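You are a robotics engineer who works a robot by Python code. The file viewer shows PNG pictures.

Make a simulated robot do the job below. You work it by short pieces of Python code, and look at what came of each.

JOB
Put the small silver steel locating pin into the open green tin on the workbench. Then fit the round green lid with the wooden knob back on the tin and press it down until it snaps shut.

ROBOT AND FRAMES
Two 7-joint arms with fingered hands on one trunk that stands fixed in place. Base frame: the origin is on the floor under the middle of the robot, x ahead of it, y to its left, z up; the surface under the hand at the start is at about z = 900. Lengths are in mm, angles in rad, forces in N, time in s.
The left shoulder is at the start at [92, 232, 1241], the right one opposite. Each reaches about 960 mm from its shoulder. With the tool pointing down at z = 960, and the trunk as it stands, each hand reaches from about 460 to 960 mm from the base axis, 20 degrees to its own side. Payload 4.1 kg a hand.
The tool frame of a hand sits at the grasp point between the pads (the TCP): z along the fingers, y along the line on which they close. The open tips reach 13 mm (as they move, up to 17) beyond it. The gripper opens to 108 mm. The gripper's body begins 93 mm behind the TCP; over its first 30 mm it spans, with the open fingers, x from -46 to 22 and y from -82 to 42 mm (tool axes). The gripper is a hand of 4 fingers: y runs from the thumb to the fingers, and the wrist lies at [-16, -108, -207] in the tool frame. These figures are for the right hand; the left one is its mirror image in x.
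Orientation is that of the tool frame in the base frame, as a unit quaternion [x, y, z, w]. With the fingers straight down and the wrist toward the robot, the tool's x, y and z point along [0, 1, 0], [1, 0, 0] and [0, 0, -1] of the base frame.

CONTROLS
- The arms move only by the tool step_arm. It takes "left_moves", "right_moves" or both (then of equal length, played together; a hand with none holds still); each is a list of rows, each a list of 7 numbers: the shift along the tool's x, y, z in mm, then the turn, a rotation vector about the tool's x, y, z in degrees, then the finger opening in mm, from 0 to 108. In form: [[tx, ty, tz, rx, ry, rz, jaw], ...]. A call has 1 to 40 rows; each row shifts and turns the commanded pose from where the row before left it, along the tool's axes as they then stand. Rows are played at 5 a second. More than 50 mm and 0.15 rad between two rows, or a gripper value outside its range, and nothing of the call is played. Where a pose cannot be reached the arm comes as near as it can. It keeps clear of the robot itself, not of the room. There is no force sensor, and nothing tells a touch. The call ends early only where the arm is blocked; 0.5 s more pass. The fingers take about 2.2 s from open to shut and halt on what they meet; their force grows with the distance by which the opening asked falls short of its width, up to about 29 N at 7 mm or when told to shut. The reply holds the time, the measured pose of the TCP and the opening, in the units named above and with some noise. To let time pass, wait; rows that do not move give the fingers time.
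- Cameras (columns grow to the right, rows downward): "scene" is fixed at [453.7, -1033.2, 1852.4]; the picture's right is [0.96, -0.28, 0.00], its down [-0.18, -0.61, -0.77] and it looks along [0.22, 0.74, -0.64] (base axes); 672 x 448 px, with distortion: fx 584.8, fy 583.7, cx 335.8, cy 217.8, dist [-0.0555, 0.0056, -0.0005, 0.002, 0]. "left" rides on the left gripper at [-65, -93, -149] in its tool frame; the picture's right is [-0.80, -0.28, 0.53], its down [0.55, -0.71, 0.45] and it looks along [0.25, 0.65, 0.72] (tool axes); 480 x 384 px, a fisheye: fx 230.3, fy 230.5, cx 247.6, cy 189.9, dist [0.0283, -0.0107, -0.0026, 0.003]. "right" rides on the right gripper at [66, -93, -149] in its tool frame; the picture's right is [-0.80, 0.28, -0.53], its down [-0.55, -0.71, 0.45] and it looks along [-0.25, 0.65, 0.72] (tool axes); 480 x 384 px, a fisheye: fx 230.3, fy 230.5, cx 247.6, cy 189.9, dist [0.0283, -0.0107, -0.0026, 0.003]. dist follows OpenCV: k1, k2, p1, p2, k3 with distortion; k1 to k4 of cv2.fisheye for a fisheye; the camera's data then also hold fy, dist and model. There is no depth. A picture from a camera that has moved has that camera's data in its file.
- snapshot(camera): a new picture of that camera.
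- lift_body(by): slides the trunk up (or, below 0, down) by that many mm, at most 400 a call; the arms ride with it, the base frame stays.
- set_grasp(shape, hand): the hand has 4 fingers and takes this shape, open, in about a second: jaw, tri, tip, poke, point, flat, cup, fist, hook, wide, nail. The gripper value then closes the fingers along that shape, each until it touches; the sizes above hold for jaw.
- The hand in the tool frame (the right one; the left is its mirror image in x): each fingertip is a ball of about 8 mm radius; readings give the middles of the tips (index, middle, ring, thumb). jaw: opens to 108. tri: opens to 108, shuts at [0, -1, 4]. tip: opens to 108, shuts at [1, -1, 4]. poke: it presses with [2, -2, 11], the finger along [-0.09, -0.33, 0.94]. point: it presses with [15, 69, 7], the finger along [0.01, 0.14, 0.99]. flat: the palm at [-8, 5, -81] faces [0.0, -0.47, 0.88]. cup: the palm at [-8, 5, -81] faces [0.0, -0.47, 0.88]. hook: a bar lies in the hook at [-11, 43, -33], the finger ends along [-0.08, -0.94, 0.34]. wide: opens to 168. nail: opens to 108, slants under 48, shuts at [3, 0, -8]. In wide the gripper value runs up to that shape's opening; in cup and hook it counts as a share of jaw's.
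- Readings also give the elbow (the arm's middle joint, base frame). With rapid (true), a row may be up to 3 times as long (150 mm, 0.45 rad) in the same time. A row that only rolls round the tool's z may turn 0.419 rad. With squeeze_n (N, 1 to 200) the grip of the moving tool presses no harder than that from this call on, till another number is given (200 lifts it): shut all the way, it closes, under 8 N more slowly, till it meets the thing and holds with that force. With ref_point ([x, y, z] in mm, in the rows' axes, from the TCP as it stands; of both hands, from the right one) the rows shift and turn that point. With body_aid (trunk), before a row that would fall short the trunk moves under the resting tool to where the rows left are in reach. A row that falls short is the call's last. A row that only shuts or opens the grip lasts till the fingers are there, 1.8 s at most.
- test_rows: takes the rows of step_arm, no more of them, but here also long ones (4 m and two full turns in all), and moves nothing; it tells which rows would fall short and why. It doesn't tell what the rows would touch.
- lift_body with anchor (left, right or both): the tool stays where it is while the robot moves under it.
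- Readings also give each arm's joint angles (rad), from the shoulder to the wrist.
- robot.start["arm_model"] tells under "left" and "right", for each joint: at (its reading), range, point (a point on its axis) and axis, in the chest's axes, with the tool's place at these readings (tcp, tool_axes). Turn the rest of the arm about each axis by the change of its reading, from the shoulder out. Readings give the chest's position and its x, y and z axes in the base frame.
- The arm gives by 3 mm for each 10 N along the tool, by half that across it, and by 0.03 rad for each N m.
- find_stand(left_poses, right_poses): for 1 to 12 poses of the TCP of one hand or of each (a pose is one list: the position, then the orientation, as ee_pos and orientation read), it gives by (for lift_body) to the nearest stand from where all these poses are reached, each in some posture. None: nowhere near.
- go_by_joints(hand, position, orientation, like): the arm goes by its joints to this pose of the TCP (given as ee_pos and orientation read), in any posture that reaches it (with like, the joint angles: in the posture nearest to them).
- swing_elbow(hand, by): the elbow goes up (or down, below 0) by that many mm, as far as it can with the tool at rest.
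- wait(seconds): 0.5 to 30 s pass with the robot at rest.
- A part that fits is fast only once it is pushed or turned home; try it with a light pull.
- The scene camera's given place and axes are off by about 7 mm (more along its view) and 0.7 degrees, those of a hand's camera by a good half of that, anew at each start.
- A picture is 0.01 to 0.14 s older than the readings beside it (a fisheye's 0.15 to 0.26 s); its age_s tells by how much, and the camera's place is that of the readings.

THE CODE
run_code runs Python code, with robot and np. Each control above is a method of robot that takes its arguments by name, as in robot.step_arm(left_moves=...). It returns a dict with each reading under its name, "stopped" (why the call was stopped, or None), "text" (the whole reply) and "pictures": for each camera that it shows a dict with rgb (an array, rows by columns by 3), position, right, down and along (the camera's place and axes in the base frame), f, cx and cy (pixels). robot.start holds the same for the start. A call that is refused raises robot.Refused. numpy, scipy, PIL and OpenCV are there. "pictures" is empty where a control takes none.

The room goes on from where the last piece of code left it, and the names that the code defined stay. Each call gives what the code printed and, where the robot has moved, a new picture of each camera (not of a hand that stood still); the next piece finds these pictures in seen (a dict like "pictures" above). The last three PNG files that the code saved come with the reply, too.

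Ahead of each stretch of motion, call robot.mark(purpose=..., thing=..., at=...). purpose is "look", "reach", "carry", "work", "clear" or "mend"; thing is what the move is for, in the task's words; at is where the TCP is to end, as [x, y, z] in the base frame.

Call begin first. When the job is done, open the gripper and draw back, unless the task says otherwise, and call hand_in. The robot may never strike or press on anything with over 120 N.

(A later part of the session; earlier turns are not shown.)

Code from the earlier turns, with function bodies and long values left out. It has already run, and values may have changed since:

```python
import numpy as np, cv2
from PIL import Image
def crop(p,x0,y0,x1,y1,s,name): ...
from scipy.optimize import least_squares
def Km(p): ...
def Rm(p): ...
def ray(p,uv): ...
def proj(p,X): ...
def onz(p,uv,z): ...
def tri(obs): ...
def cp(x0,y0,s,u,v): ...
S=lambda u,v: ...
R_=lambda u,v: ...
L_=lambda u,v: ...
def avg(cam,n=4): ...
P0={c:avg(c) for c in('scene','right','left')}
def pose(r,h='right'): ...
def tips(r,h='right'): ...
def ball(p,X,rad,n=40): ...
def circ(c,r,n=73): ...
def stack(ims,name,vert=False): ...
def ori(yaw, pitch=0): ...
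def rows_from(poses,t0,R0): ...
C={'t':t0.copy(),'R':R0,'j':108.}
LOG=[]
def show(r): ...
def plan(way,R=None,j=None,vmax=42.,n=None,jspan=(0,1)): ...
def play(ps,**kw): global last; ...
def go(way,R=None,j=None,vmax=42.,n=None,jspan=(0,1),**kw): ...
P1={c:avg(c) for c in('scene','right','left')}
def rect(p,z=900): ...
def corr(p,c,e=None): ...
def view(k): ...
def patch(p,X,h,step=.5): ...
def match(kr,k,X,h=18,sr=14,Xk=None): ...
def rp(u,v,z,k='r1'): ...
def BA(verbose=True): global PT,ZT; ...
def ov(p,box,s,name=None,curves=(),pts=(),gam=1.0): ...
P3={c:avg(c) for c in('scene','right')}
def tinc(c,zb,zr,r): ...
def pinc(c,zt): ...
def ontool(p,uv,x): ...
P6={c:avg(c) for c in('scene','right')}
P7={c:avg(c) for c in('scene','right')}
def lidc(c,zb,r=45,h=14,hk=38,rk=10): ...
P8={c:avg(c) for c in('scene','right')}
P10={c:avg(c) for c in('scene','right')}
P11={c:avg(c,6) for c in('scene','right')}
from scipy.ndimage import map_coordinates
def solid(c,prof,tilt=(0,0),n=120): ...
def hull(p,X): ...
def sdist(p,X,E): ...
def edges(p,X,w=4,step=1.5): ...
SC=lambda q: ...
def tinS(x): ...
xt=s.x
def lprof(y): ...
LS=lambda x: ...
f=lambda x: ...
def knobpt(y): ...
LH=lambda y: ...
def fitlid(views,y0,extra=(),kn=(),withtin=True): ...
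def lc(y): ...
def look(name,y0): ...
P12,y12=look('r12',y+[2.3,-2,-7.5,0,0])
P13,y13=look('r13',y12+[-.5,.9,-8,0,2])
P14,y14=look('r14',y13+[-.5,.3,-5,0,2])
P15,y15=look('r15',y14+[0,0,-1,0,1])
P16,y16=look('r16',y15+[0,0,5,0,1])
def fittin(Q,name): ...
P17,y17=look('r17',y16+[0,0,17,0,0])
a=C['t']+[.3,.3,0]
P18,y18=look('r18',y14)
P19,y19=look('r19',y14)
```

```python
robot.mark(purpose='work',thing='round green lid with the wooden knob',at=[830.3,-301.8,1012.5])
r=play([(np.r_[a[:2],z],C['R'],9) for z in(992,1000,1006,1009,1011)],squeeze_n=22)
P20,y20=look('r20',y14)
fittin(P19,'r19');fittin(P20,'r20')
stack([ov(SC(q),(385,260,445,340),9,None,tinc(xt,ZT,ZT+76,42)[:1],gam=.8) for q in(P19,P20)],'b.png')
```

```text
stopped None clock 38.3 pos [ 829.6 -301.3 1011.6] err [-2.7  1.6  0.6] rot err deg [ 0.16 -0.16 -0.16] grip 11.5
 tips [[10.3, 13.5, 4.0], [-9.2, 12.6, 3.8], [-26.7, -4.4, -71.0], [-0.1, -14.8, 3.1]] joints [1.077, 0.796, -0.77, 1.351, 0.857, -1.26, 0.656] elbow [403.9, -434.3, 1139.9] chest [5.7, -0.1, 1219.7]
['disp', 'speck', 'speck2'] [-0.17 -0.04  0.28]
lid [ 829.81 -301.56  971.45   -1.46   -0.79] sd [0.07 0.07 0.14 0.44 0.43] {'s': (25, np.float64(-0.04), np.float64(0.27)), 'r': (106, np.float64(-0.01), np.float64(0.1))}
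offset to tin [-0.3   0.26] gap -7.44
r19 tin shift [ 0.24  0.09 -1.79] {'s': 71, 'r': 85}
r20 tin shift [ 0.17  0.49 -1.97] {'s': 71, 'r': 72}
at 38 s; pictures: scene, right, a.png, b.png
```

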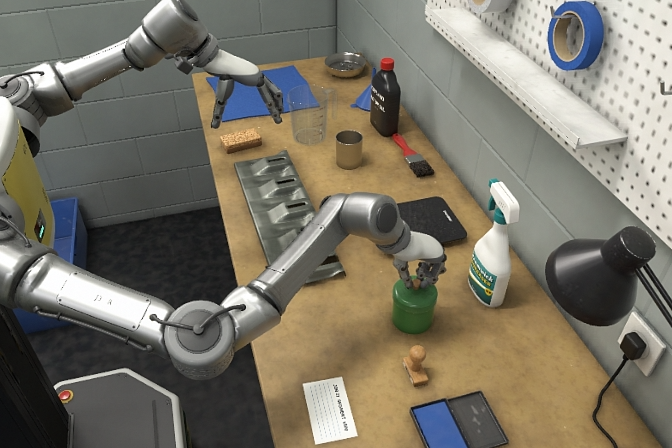

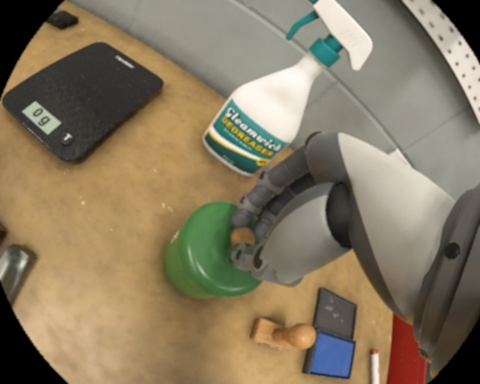

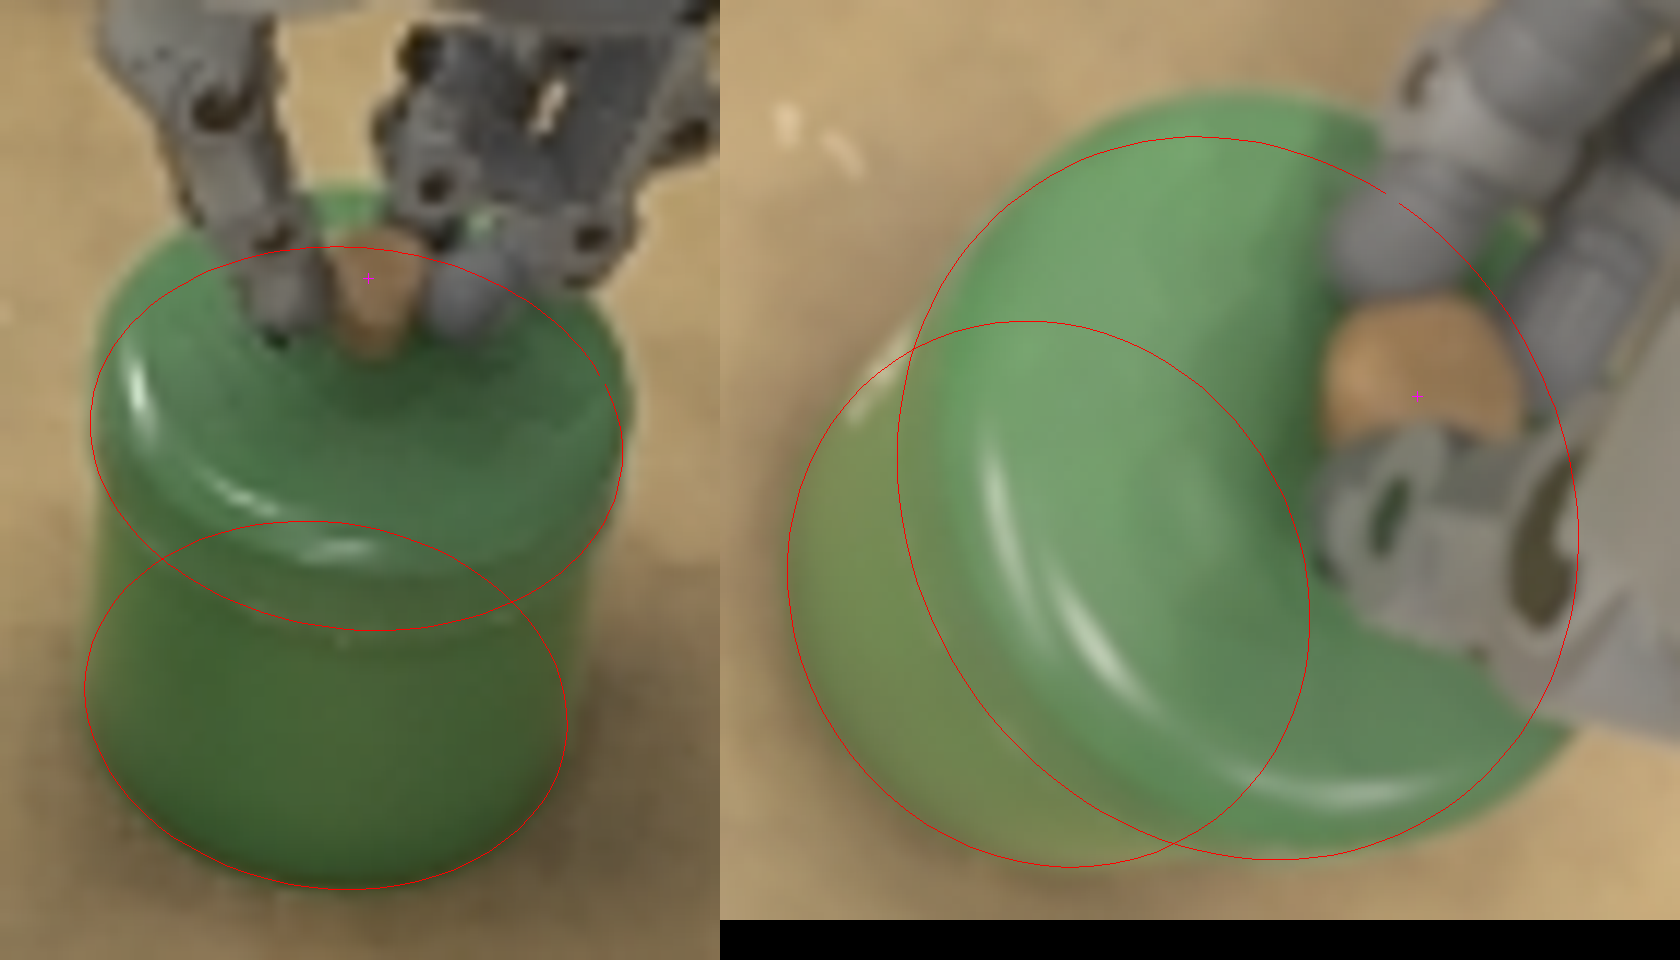

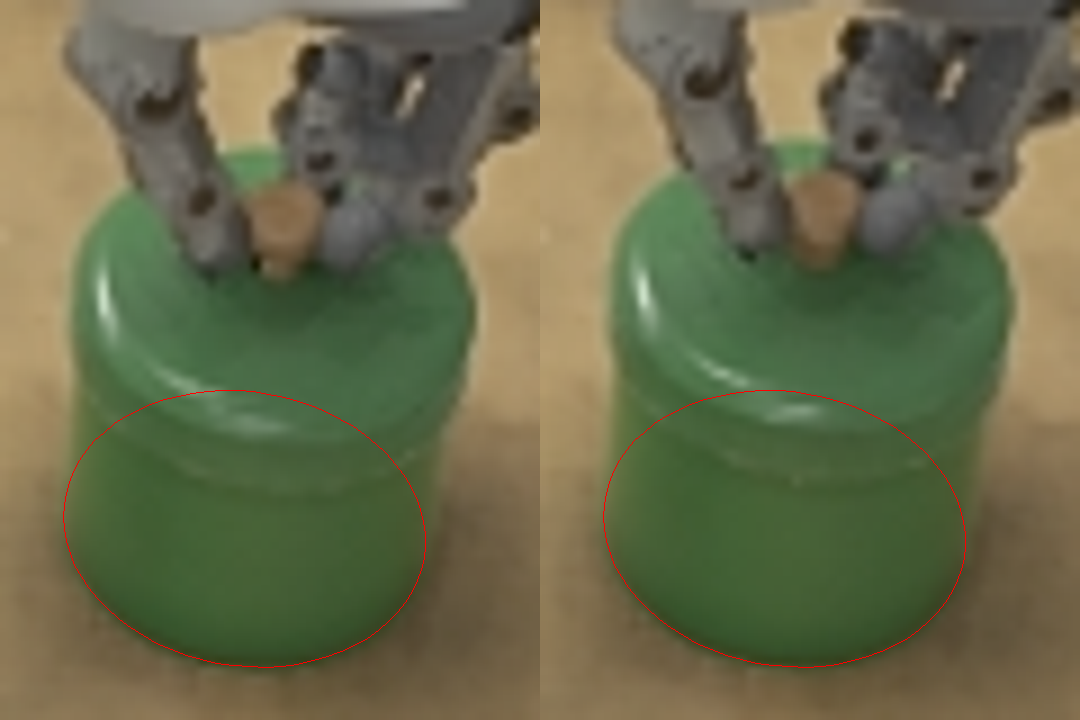

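```python
ALL=dict(P0=P0,P1=P1,P3=P3,P6=P6,P7=P7,P8=P8,P10=P10,P11=P11,P12=P12,P13=P13,P14=P14,P15=P15,P16=P16,P17=P17,P18=P18,P19=P19,P20=P20)
def gm(q):
    a=q['scene']['rgb'].astype(float);return (a[...,1]-a[...,0])/(a[...,1]+a[...,0])
def shift(A,B,box,mask=None):
    x0,y0,x1,y1=box;yy,xx=np.mgrid[y0:y1,x0:x1]
    A=cv2.GaussianBlur(A,(0,0),.7);B=cv2.GaussianBlur(B,(0,0),.7);ref=A[y0:y1,x0:x1]
    m=np.ones_like(ref,bool) if mask is None else mask[y0:y1,x0:x1]
    f=lambda d:(d[2]*map_coordinates(B,[yy+d[1],xx+d[0]],order=3)+d[3]-ref)[m]
    return least_squares(f,[0,0,1,0]).x[:2]
for k,q in ALL.items():
    print(k,'tin base',shift(gm(P10),gm(q),(388,318,440,338)).round(2), 'lid',shift(gm(P14),gm(q),(390,276,442,300)).round(2) if int(k[1:])>12 else '')
stack([ov(q['scene'],(388,285,444,338),8,gam=.7) for q in(P10,P11,P17)],'a.png')
stack([ov(q['scene'],(388,270,444,325),8,gam=.7) for q in(P13,P14,P20)],'b.png')
```

```text
code39:4: RuntimeWarning: invalid value encountered in divide
  a=q['scene']['rgb'].astype(float);return (a[...,1]-a[...,0])/(a[...,1]+a[...,0])
Traceback (most recent call last):
  File "code39", line 12, in <module>
    print(k,'tin base',shift(gm(P10),gm(q),(388,318,440,338)).round(2), 'lid',shift(gm(P14),gm(q),(390,276,442,300)).round(2) if int(k[1:])>12 else '')
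                       ~~~~~^^^^^^^^^^^^^^^^^^^^^^^^^^^^^^^^^
  File "code39", line 10, in shift
    return least_squares(f,[0,0,1,0]).x[:2]
           ~~~~~~~~~~~~~^^^^^^^^^^^^^
ValueError: Residuals are not finite in the initial point.
at 38 s; pictures: none, as the robot has not moved
```

```python
def gm(q):
    a=q['scene']['rgb'].astype(float);return (a[...,1]-a[...,0])/(a[...,1]+a[...,0]+1)
for k,q in ALL.items():
    print(k,'tin base',shift(gm(P10),gm(q),(388,318,440,338)).round(2), 'lid',shift(gm(P14),gm(q),(390,280,400,300)).round(2) if int(k[1:])>12 else '')
stack([ov(q['scene'],(388,285,444,338),8,gam=.7) for q in(P10,P11,P17)],'a.png')
stack([ov(q['scene'],(388,270,444,325),8,gam=.7) for q in(P13,P14,P20)],'b.png')
```

```text
P0 tin base [0.06 0.04] lid 
P1 tin base [-0.11  0.12] lid 
P3 tin base [0.06 0.08] lid 
P6 tin base [0.14 0.23] lid 
P7 tin base [0.14 0.22] lid 
P8 tin base [ 0.   -0.02] lid 
P10 tin base [0. 0.] lid 
P11 tin base [0.13 0.14] lid 
P12 tin base [0.13 0.16] lid 
P13 tin base [0.11 0.18] lid [ 0.14 -0.77]
P14 tin base [0.11 0.18] lid [0. 0.]
P15 tin base [0.11 0.2 ] lid [-0.02  0.07]
P16 tin base [0.09 0.16] lid [-0.15 -1.99]
P17 tin base [0.09 0.16] lid [ 0.47 -7.81]
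P18 tin base [0.06 0.18] lid [-0.03 -0.04]
P19 tin base [0.01 0.12] lid [-0.09  0.03]
P20 tin base [-0.15  0.02] lid [-0.29 -1.15]
at 38 s; pictures: a.png, b.png
```

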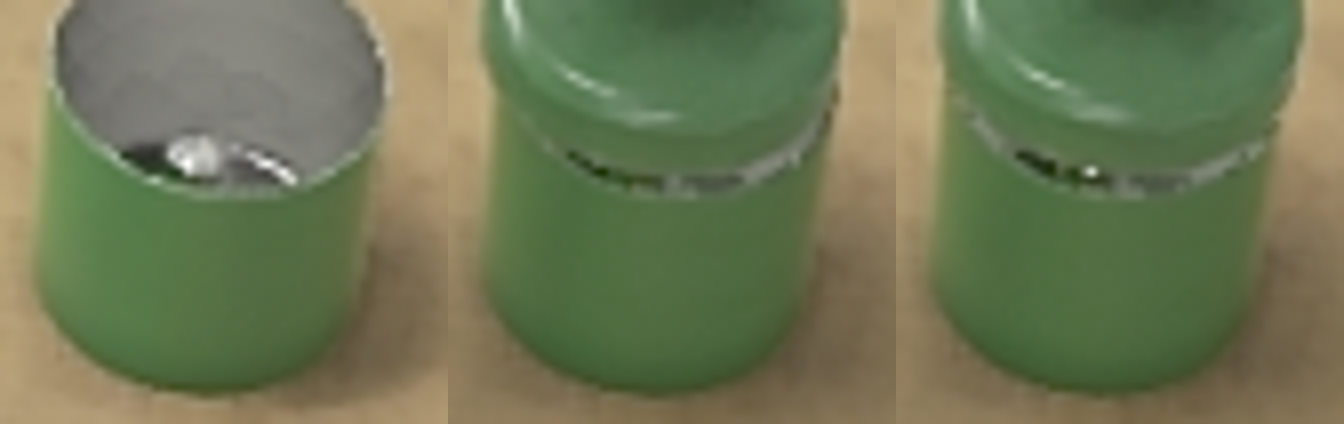

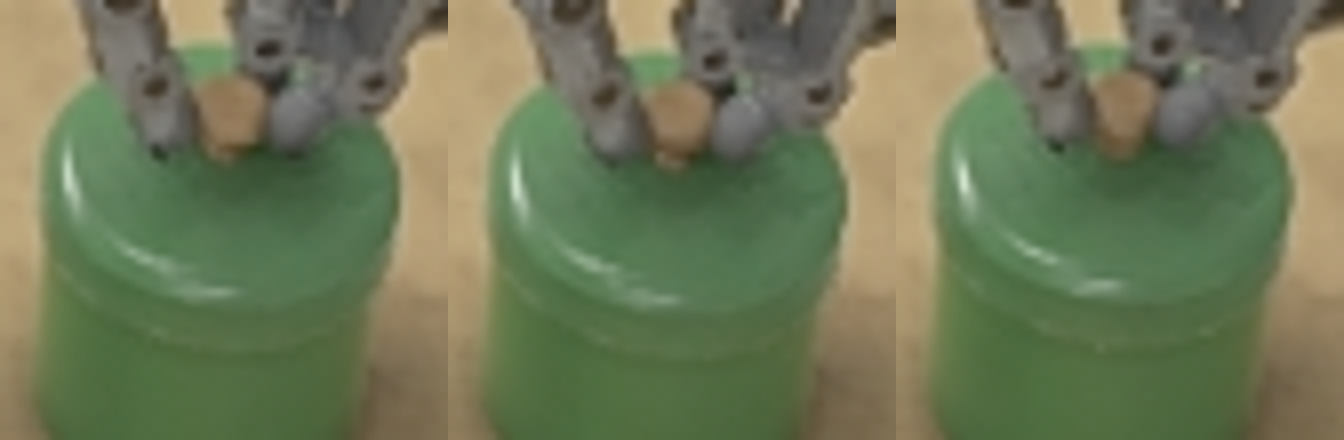

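```python
def edge1(q,rows,x0,x1):
    g=gm(q)[rows[0]:rows[1],x0:x1].mean(0);g=(g-g[0])/(g[-1]-g[0]);return (1-g).sum()
def edgeb(q):
    g=gm(q)[327:339,408:418].mean(1);g=(g-g[0])/(g[-1]-g[0]);return (1-g).sum()
for k,q in ALL.items():
    print(k,'left %.2f right %.2f bottom %.2f'%(edge1(q,(312,320),388,397),edge1(q,(312,320),430,440),edgeb(q)))
for r_ in LOG[-10:]:
    print(r_['clock'],r_['right_ee_pos'],r_['chest position'],np.round(r_['chest axes'][0],4),r_['left_ee_pos'],r_['right_grip_width'])
print(LOG[-2]['text'])
ims=[]
for q in(P14,P18,P19,P20):
    d=np.clip(128+(gm(q)-gm(P15))*1200,0,255).astype(np.uint8)[270:340,385:445]
    ims.append(Image.fromarray(d).resize((360,420),Image.NEAREST).convert('RGB'))
stack(ims,'a.png')
```

```text
P0 left 5.17 right 3.11 bottom 7.34
P1 left 5.17 right 3.04 bottom 7.46
P3 left 5.16 right 3.07 bottom 7.32
P6 left 5.04 right 3.05 bottom 7.54
P7 left 5.10 right 3.08 bottom 7.72
P8 left 5.15 right 3.04 bottom 7.16
P10 left 5.13 right 3.04 bottom 7.30
P11 left 5.12 right 3.00 bottom 7.43
P12 left 5.20 right 3.04 bottom 7.53
P13 left 5.11 right 2.99 bottom 7.54
P14 left 5.13 right 2.98 bottom 7.54
P15 left 5.05 right 3.02 bottom 7.52
P16 left 5.10 right 3.02 bottom 7.53
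P17 left 5.07 right 2.93 bottom 7.44
P18 left 5.06 right 2.98 bottom 7.48
P19 left 5.03 right 2.94 bottom 7.44
P20 left 4.97 right 2.79 bottom 7.43
25.7 [828.2, -299.7, 1030.3] [5.8, -2.3, 1217.5] [ 1.     0.    -0.005] [566.9, -11.2, 1258.5] 15.0
26.8 [830.4, -303.5, 1022.1] [5.9, -2.3, 1217.5] [ 1.     0.    -0.005] [567.1, -11.2, 1258.4] 13.8
28.1 [831.3, -302.0, 1012.7] [5.9, -2.2, 1217.5] [ 1.     0.    -0.005] [567.1, -11.1, 1258.4] 13.9
29.4 [831.4, -301.5, 1009.3] [4.1, 0.2, 1218.3] [ 1.     0.    -0.003] [565.4, -11.4, 1257.7] 13.2
30.5 [830.5, -301.7, 1008.1] [1.6, 0.2, 1217.8] [ 1.      0.     -0.0016] [563.7, -11.7, 1258.4] 14.5
32.1 [830.1, -301.5, 1015.6] [6.8, -1.1, 1218.5] [ 1.      0.0001 -0.0051] [565.2, -12.2, 1257.4] 12.4
33.4 [830.0, -301.6, 1034.4] [6.7, -1.1, 1218.5] [ 1.     0.    -0.005] [565.2, -12.0, 1257.3] 11.6
35.5 [831.6, -301.2, 1008.3] [3.2, -0.8, 1219.2] [ 1.     -0.0001 -0.003 ] [564.1, -12.0, 1259.1] 13.3
36.8 [829.9, -302.3, 1008.1] [-0.7, -0.5, 1216.9] [ 1.     -0.0002  0.0001] [562.4, -12.2, 1259.1] 14.7
38.3 [829.6, -301.3, 1011.6] [5.7, -0.1, 1219.7] [ 1.      0.0002 -0.0049] [565.2, -12.3, 1258.3] 11.5
clock: 36.8
left_ee_pos: [562.4, -12.2, 1259.1]
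left_orientation: [0.707, 0.707, 0.001, 0.0]
left_grip_width: 107.7
left_shape: jaw
left_fingertips: [[-9.5, 61.2, 4.3], [10.4, 61.3, 4.0], [27.4, 61.8, -0.6], [6.6, -61.7, 1.8]]
left_joint angles: [1.665, 0.648, -0.892, 2.053, 1.271, -1.951, 1.609]
left_elbow: [454.7, 316.5, 1324.3]
right_ee_pos: [829.9, -302.3, 1008.1]
right_orientation: [0.707, 0.707, 0.004, 0.007]
right_grip_width: 14.7
right_shape: tri
right_fingertips: [[10.3, 13.5, 4.0], [-8.3, 12.9, 2.6], [-26.7, -4.4, -71.0], [-0.8, -13.9, 2.4]]
right_joint angles: [1.065, 0.78, -0.763, 1.33, 0.834, -1.234, 0.648]
right_elbow: [406.8, -429.1, 1133.0]
right joints allow a turn about the tool's z of: [1.396, -1.047]
trunk travel left (down, up): [-725.0, 215.0]
chest position: [-0.7, -0.5, 1216.9]
chest axes: [[1.0, -0.0002, 0.0001], [0.0002, 1.0, -0.0001], [-0.0001, 0.0001, 1.0]]
at 38 s; pictures: a.png
```

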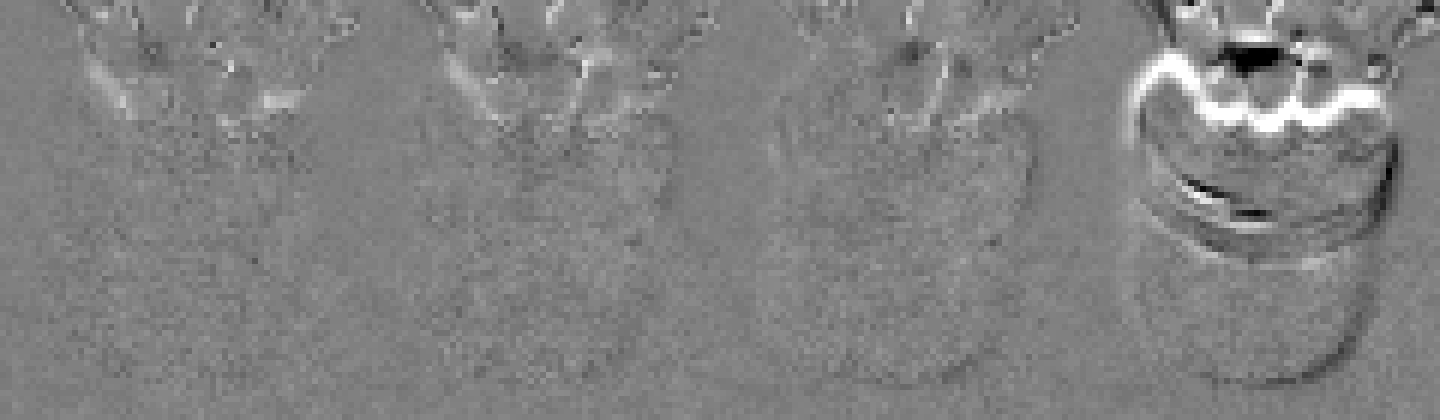

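```python
robot.mark(purpose='mend',thing='round green lid with the wooden knob',at=[830.3,-301.8,1055])
r=go([np.r_[a[:2],1052]],n=5)
P21,y21=look('r21',y17+[0,0,21,0,0])
print(r['chest axes'][0])
```

```text
stopped None clock 40.6 pos [ 830.2 -301.9 1054.8] err [-2.1  1.   2.8] rot err deg [ 0.16 -0.16 -0.16] grip 11.1
 tips [[10.3, 13.5, 4.0], [-9.7, 12.5, 4.7], [-26.7, -4.4, -71.0], [-0.1, -14.8, 3.1]] joints [1.131, 0.812, -0.747, 1.356, 0.895, -1.321, 0.639] elbow [410.1, -434.1, 1164.6] chest [5.8, -0.1, 1219.7]
['disp', 'speck', 'speck2'] [-0.1  -0.34 -0.55]
lid [ 830.09 -302.77 1011.75    0.22   -0.38] sd [0.06 0.06 0.13 0.4  0.4 ] {'s': (53, np.float64(0.03), np.float64(0.15)), 'r': (110, np.float64(-0.01), np.float64(0.11))}
offset to tin [-0.01 -0.95] gap 32.86
[1.0, 0.0, -0.005]
at 41 s; pictures: scene, right, a.png
```

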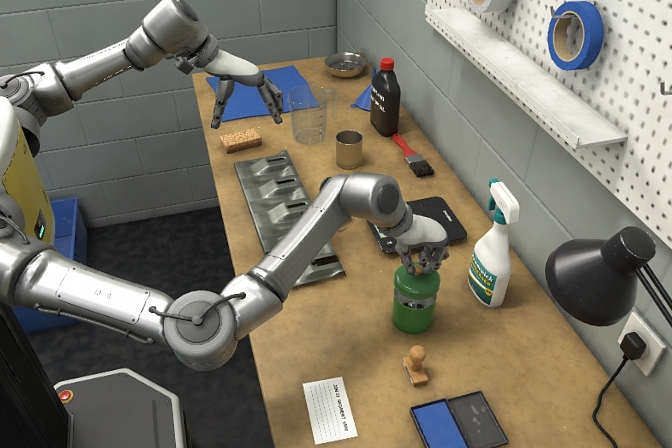

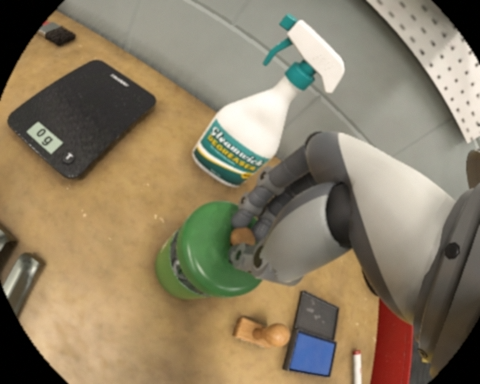

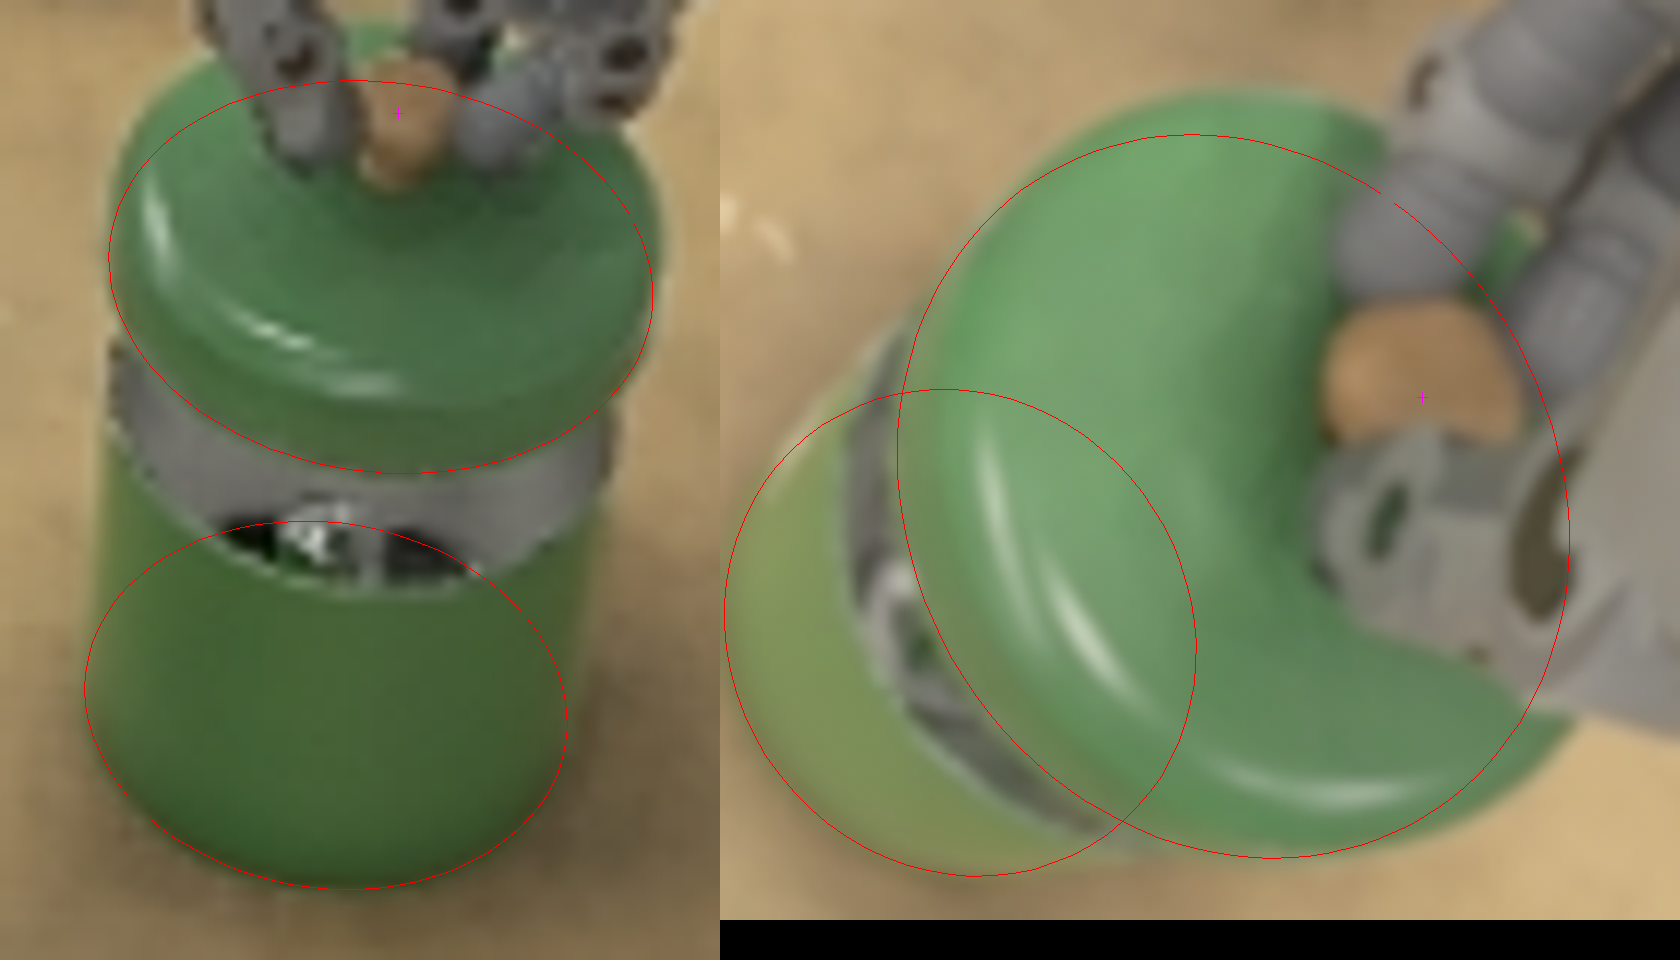

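```python
import io,contextlib
def lum(q): return q['scene']['rgb'].astype(float).mean(2)/255
def meas(name,r):
    with contextlib.redirect_stdout(io.StringIO()):
        Q,y=look(name,np.r_[y14[:2],max(968.5,C['t'][2]-39.5),0,0])
    ALL[name]=Q
    print(name,'cmd %.1f'%C['t'][2],'tcp',r['right_ee_pos'],'pitch',r['chest axes'][0][2],'lid',(y-[*xt[:2],ZT+76,0,0]).round(2),'px',shift(gm(P14),gm(Q),(390,280,400,300)).round(2),shift(lum(P14),lum(Q),(399,298,425,312)).round(2),'tin',shift(gm(P14),gm(Q),(388,318,440,338)).round(2),'grip',r['right_grip_width'])
def zs(L,**kw):
    with contextlib.redirect_stdout(io.StringIO()):
        r=play([(np.r_[a[:2],z],C['R'],C['j']) for z in L],**kw)
    if r['stopped']: print('STOPPED',r['stopped'])
    return r
a=a+[-.3,.6,0]
robot.mark(purpose='mend',thing='round green lid with the wooden knob',at=[830,-301.8,1009])
r=zs([1047,1038,1029,1023,1019,1015,1011.5]);meas('r22',r)
robot.mark(purpose='work',thing='round green lid with the wooden knob',at=[830,-301.8,1008])
for i,z in enumerate((1009.5,1007.5,1005.5,1003.5,1001)):
    r=zs([z]);meas('r%d'%(23+i),r)
```

```text
r22 cmd 1011.5 tcp [829.7, -301.6, 1013.9] pitch -0.005 lid [-0.25 -0.2  -7.7  -1.35 -0.74] px [-0.18 -0.93] [-0.17 -1.47] tin [-0.26 -0.16] grip 11.7
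r23 cmd 1009.5 tcp [831.5, -301.1, 1011.7] pitch -0.0048 lid [ 0.18  0.65 -9.03 -1.24 -2.28] px [-0.09 -0.76] [-0.12 -0.78] tin [-0.29 -0.18] grip 11.7
r24 cmd 1007.5 tcp [829.4, -301.3, 1011.6] pitch -0.0044 lid [ 0.07  0.71 -9.35 -1.17 -2.36] px [-0.3  -0.62] [-0.27 -0.68] tin [-0.27 -0.18] grip 11.7
r25 cmd 1005.5 tcp [830.2, -300.7, 1010.8] pitch -0.0042 lid [ -0.06   0.25 -10.33  -0.43  -1.81] px [-0.21 -0.2 ] [-0.26 -0.21] tin [-0.28 -0.17] grip 11.8
r26 cmd 1003.5 tcp [830.6, -300.6, 1010.6] pitch -0.0035 lid [ -0.02   0.24 -10.3   -0.29  -1.41] px [-0.18 -0.24] [-0.24 -0.22] tin [-0.29 -0.2 ] grip 11.8
r27 cmd 1001.0 tcp [830.7, -302.8, 1010.7] pitch -0.0035 lid [-0.14  0.33 -9.65 -1.69 -2.43] px [-0.2  -0.19] [-0.27 -0.24] tin [-0.27 -0.19] grip 13.4
at 47 s; pictures: scene, right, a.png
```

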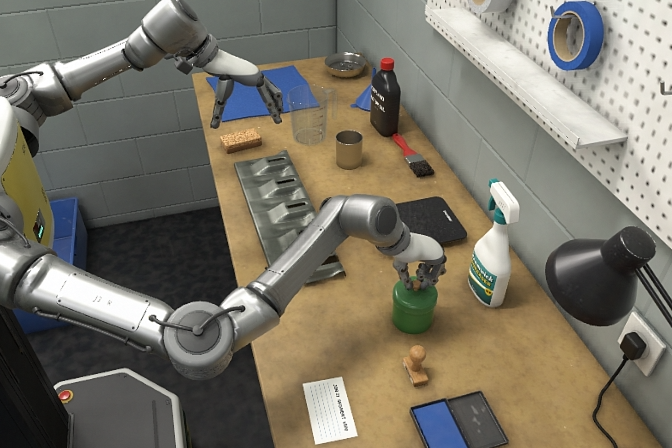

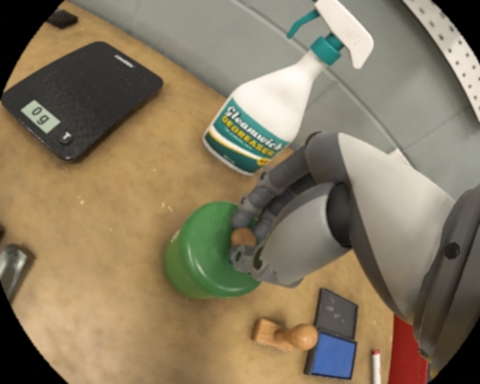

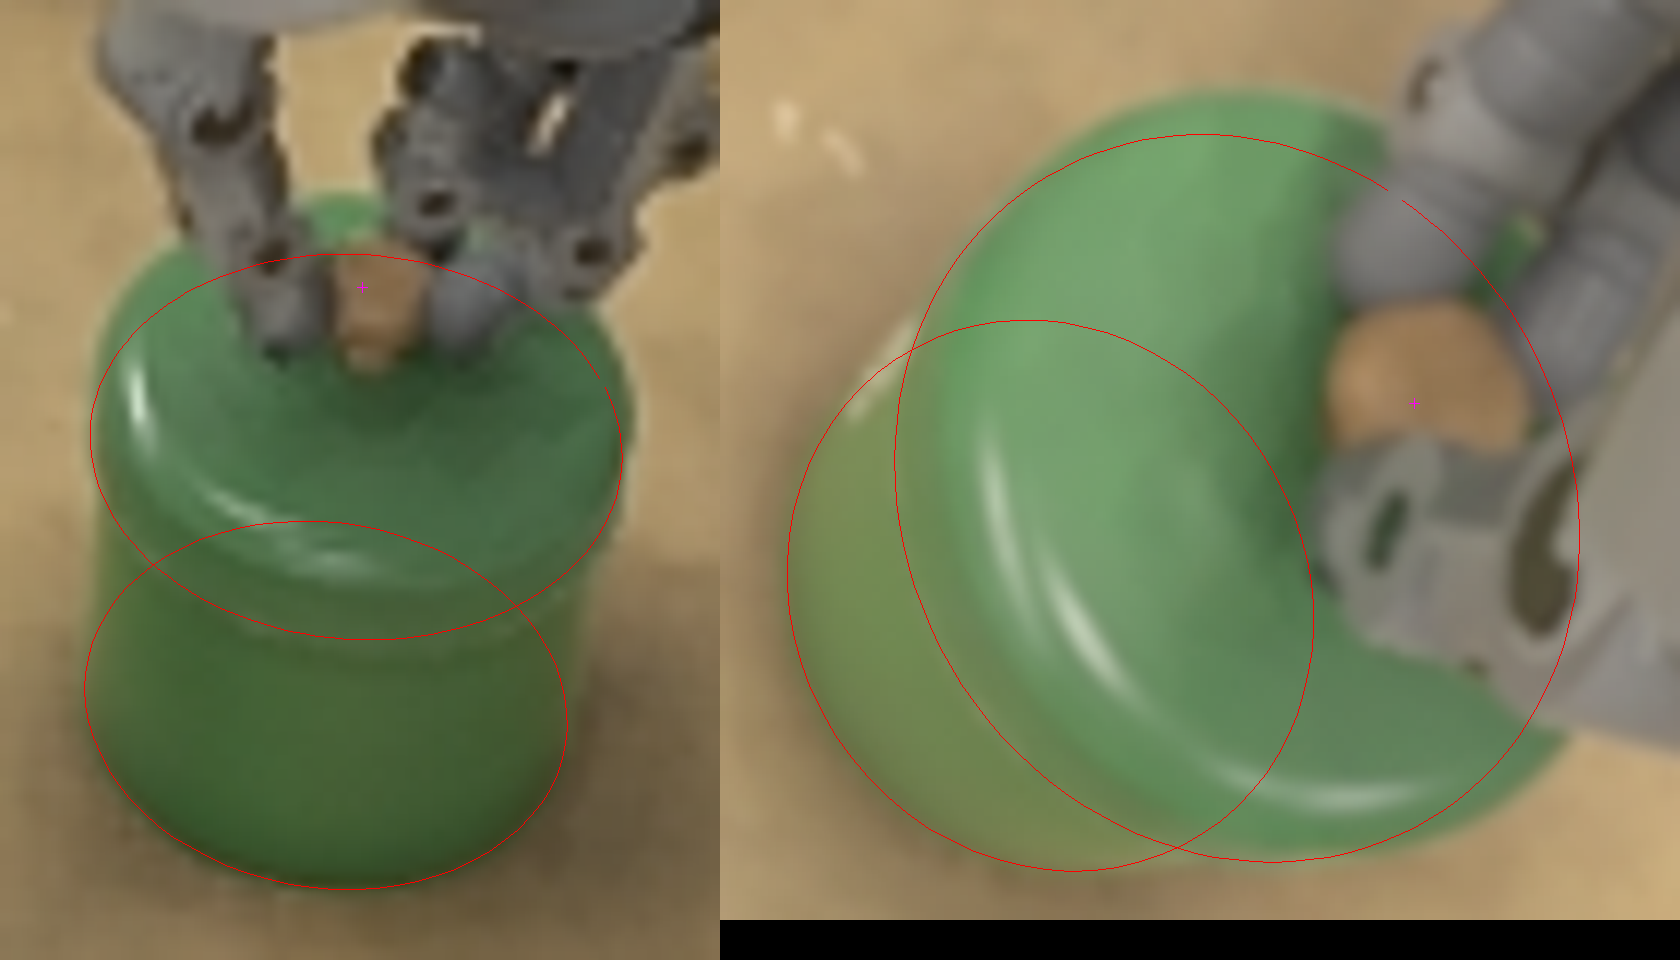

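```python
robot.mark(purpose='work',thing='round green lid with the wooden knob',at=[830,-301.8,1011.5])
r=zs([1003,1005,1006.5,1007.5]);meas('r28',r)
r=zs([1008.5]);meas('r29',r)
r=zs([1009.3]);meas('r30',r)
for k in('r22','r24','r26','r27','r28','r29','r30'):
    print(k,'hand px',shift(lum(ALL['r27']),lum(ALL[k]),(395,236,440,262)).round(2))
```

```text
r28 cmd 1007.5 tcp [830.1, -301.9, 1010.8] pitch -0.0047 lid [ 0.03  0.27 -9.66 -1.02 -1.91] px [-0.23 -0.24] [-0.26 -0.25] tin [-0.26 -0.22] grip 12.3
r29 cmd 1008.5 tcp [830.5, -301.8, 1011.1] pitch -0.0046 lid [ -0.09   0.47 -10.23  -0.39  -1.51] px [-0.2  -0.25] [-0.31 -0.28] tin [-0.3  -0.23] grip 11.7
r30 cmd 1009.3 tcp [830.2, -302.0, 1011.1] pitch -0.0049 lid [ -0.03   0.38 -10.44  -0.36  -1.99] px [-0.23 -0.21] [-0.28 -0.25] tin [-0.29 -0.23] grip 12.2
r22 hand px [ 0.25 -1.69]
r24 hand px [-0.08 -0.77]
r26 hand px [ 0.14 -0.13]
r27 hand px [0. 0.]
r28 hand px [ 0.13 -0.25]
r29 hand px [ 0.48 -0.39]
r30 hand px [ 0.3  -0.37]
at 50 s; pictures: scene, a.png
```

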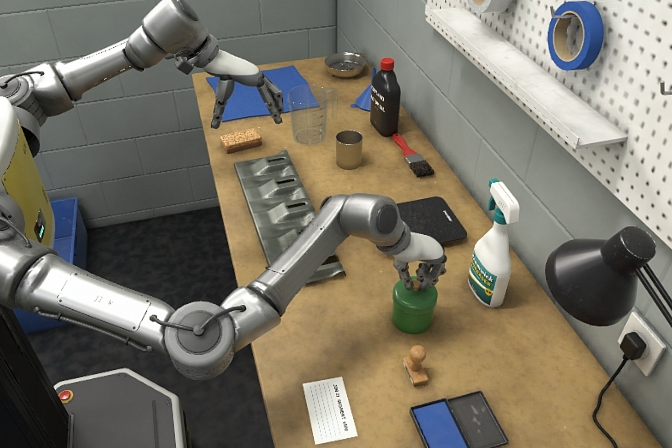

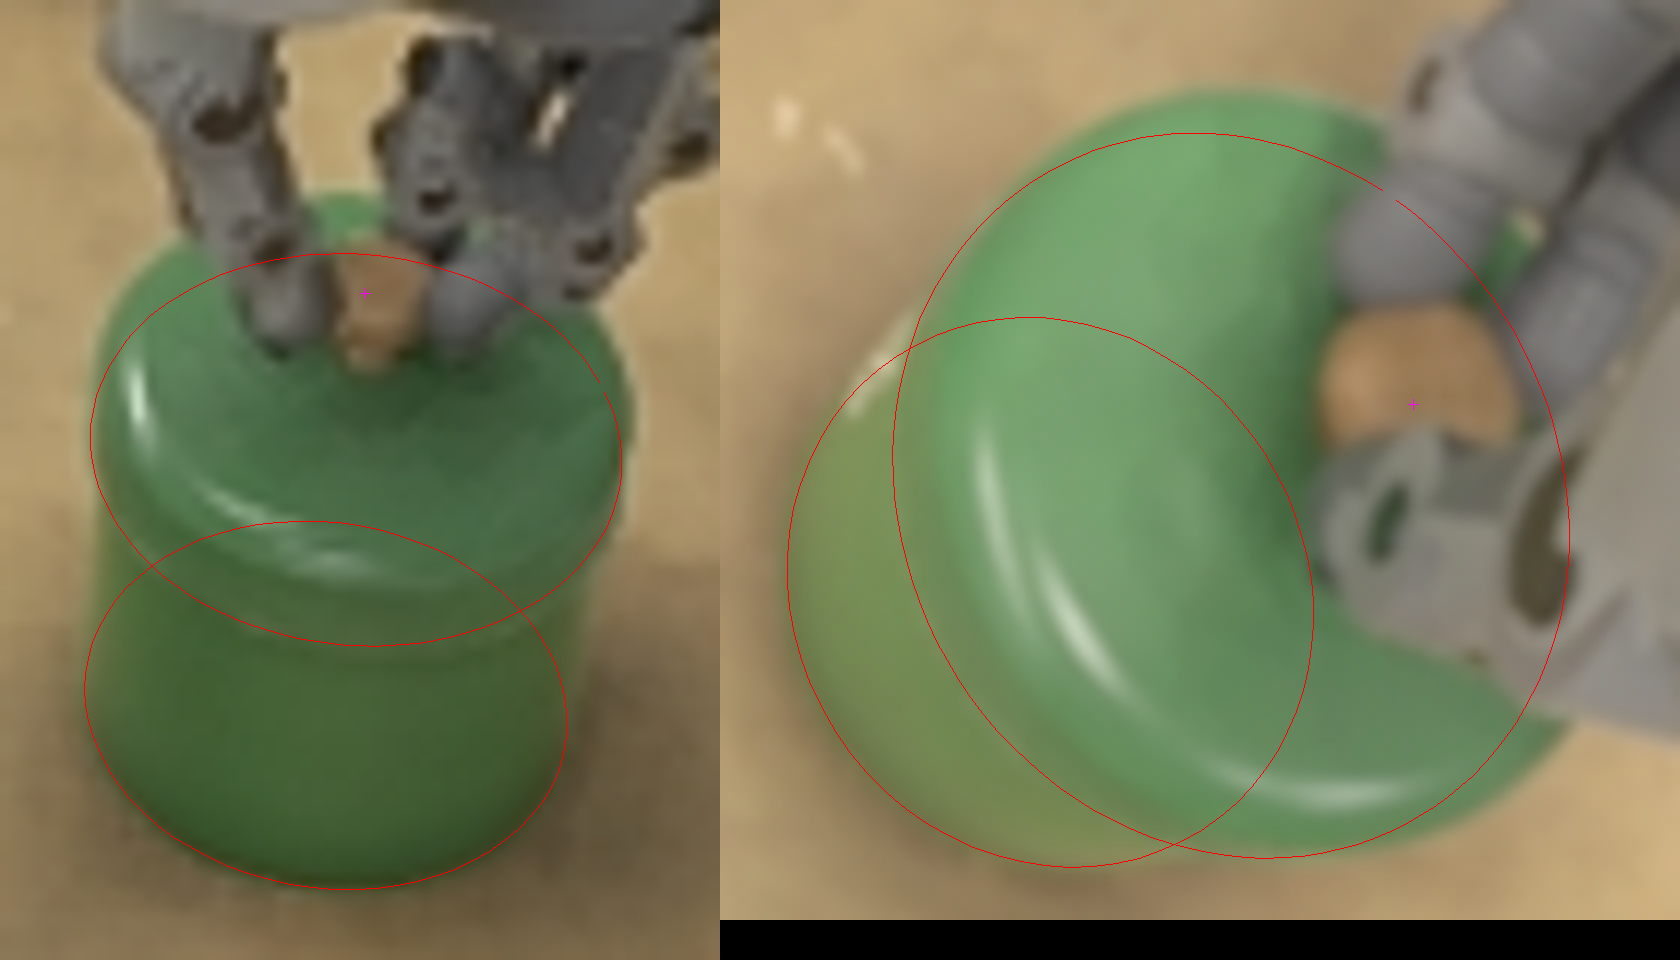

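```python
r=zs([1010.1]);meas('r31',r)
print('hand px',shift(lum(ALL['r27']),lum(ALL['r31']),(395,236,440,262)).round(2))
```

```text
r31 cmd 1010.1 tcp [830.2, -302.2, 1011.2] pitch -0.0051 lid [ -0.05   0.47 -10.33  -0.25  -1.71] px [-0.27 -0.27] [-0.4  -0.37] tin [-0.32 -0.29] grip 12.1
hand px [ 0.32 -0.35]
at 50 s; pictures: scene, a.png
```

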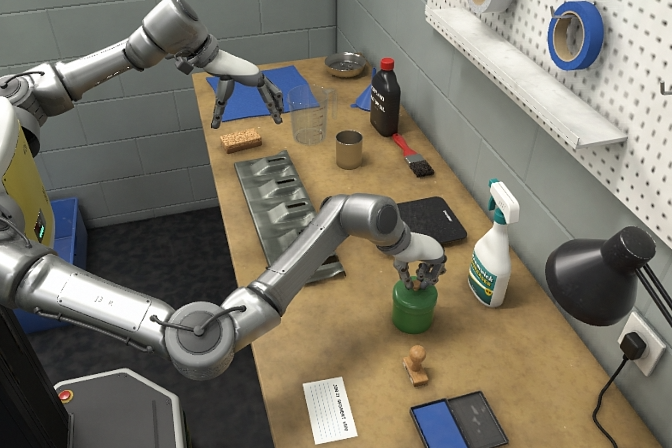

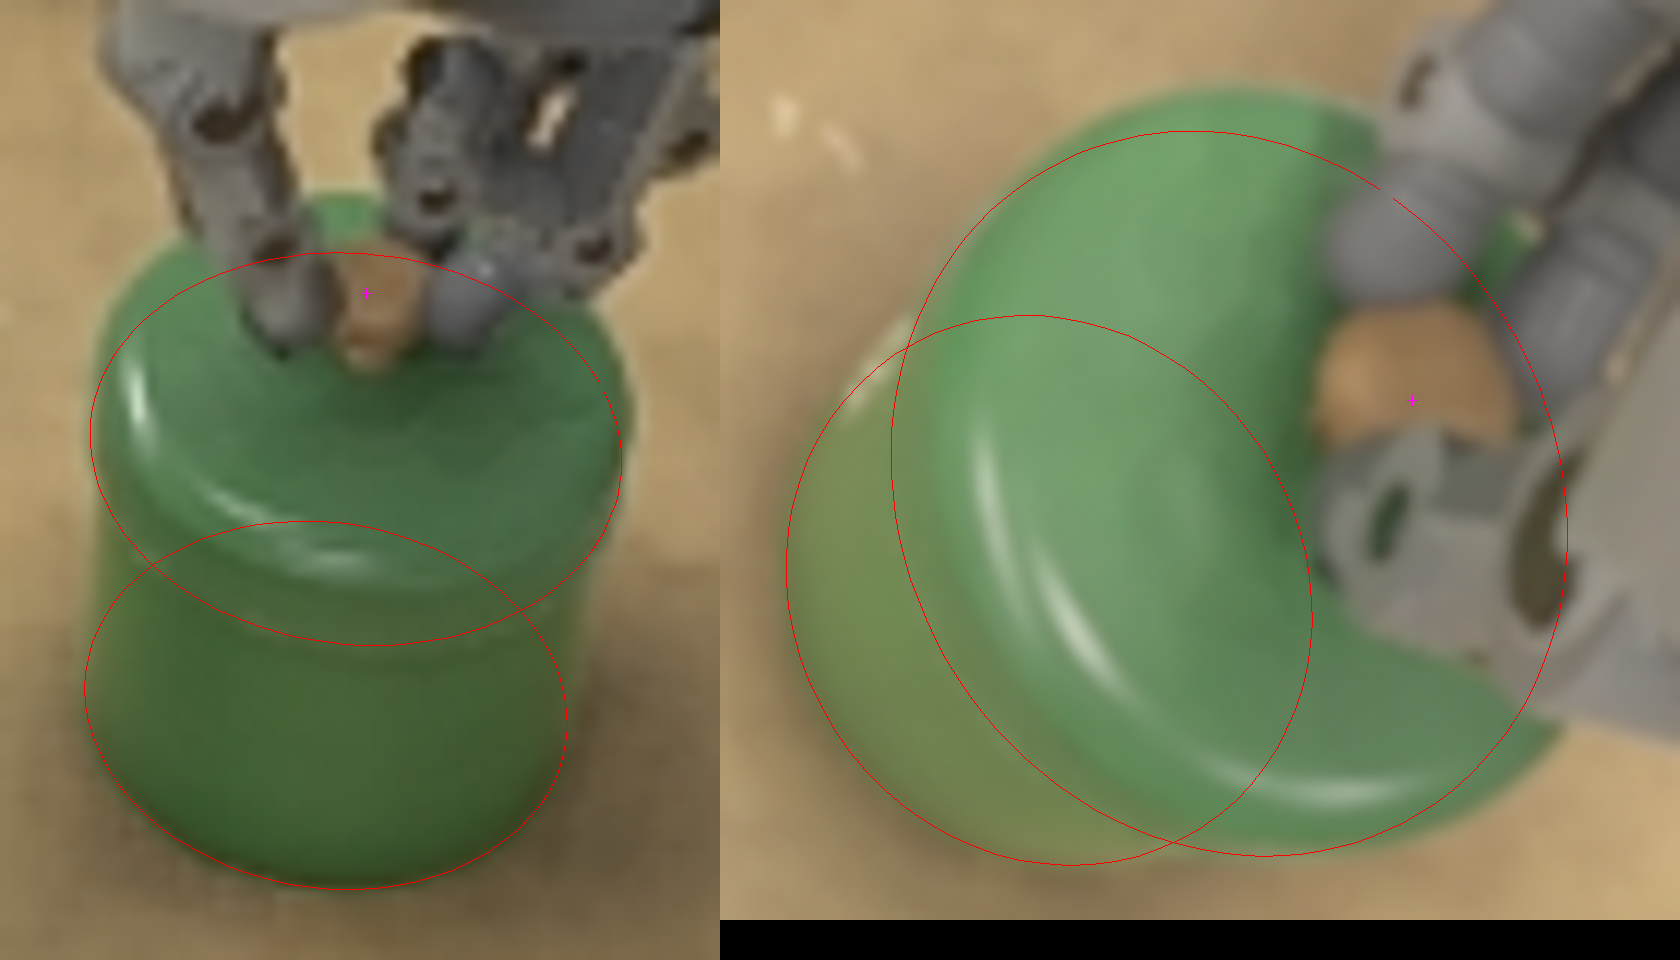

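```python
r=zs([1011.1]);meas('r32',r)
print('hand px',shift(lum(ALL['r27']),lum(ALL['r32']),(395,236,440,262)).round(2))
ims=[]
for k in('r24','r29','r31','r32'):
    d=np.clip(128+(gm(ALL[k])-gm(ALL['r27']))*1200,0,255).astype(np.uint8)[270:340,385:445]
    ims.append(Image.fromarray(d).resize((360,420),Image.NEAREST).convert('RGB'))
stack(ims,'b.png')
```

```text
r32 cmd 1011.1 tcp [829.8, -302.0, 1012.4] pitch -0.0048 lid [-0.41 -0.01 -8.15 -1.6  -2.51] px [-0.35 -0.56] [-0.35 -0.69] tin [-0.34 -0.12] grip 12.2
hand px [ 0.07 -1.04]
at 51 s; pictures: scene, a.png, b.png
```

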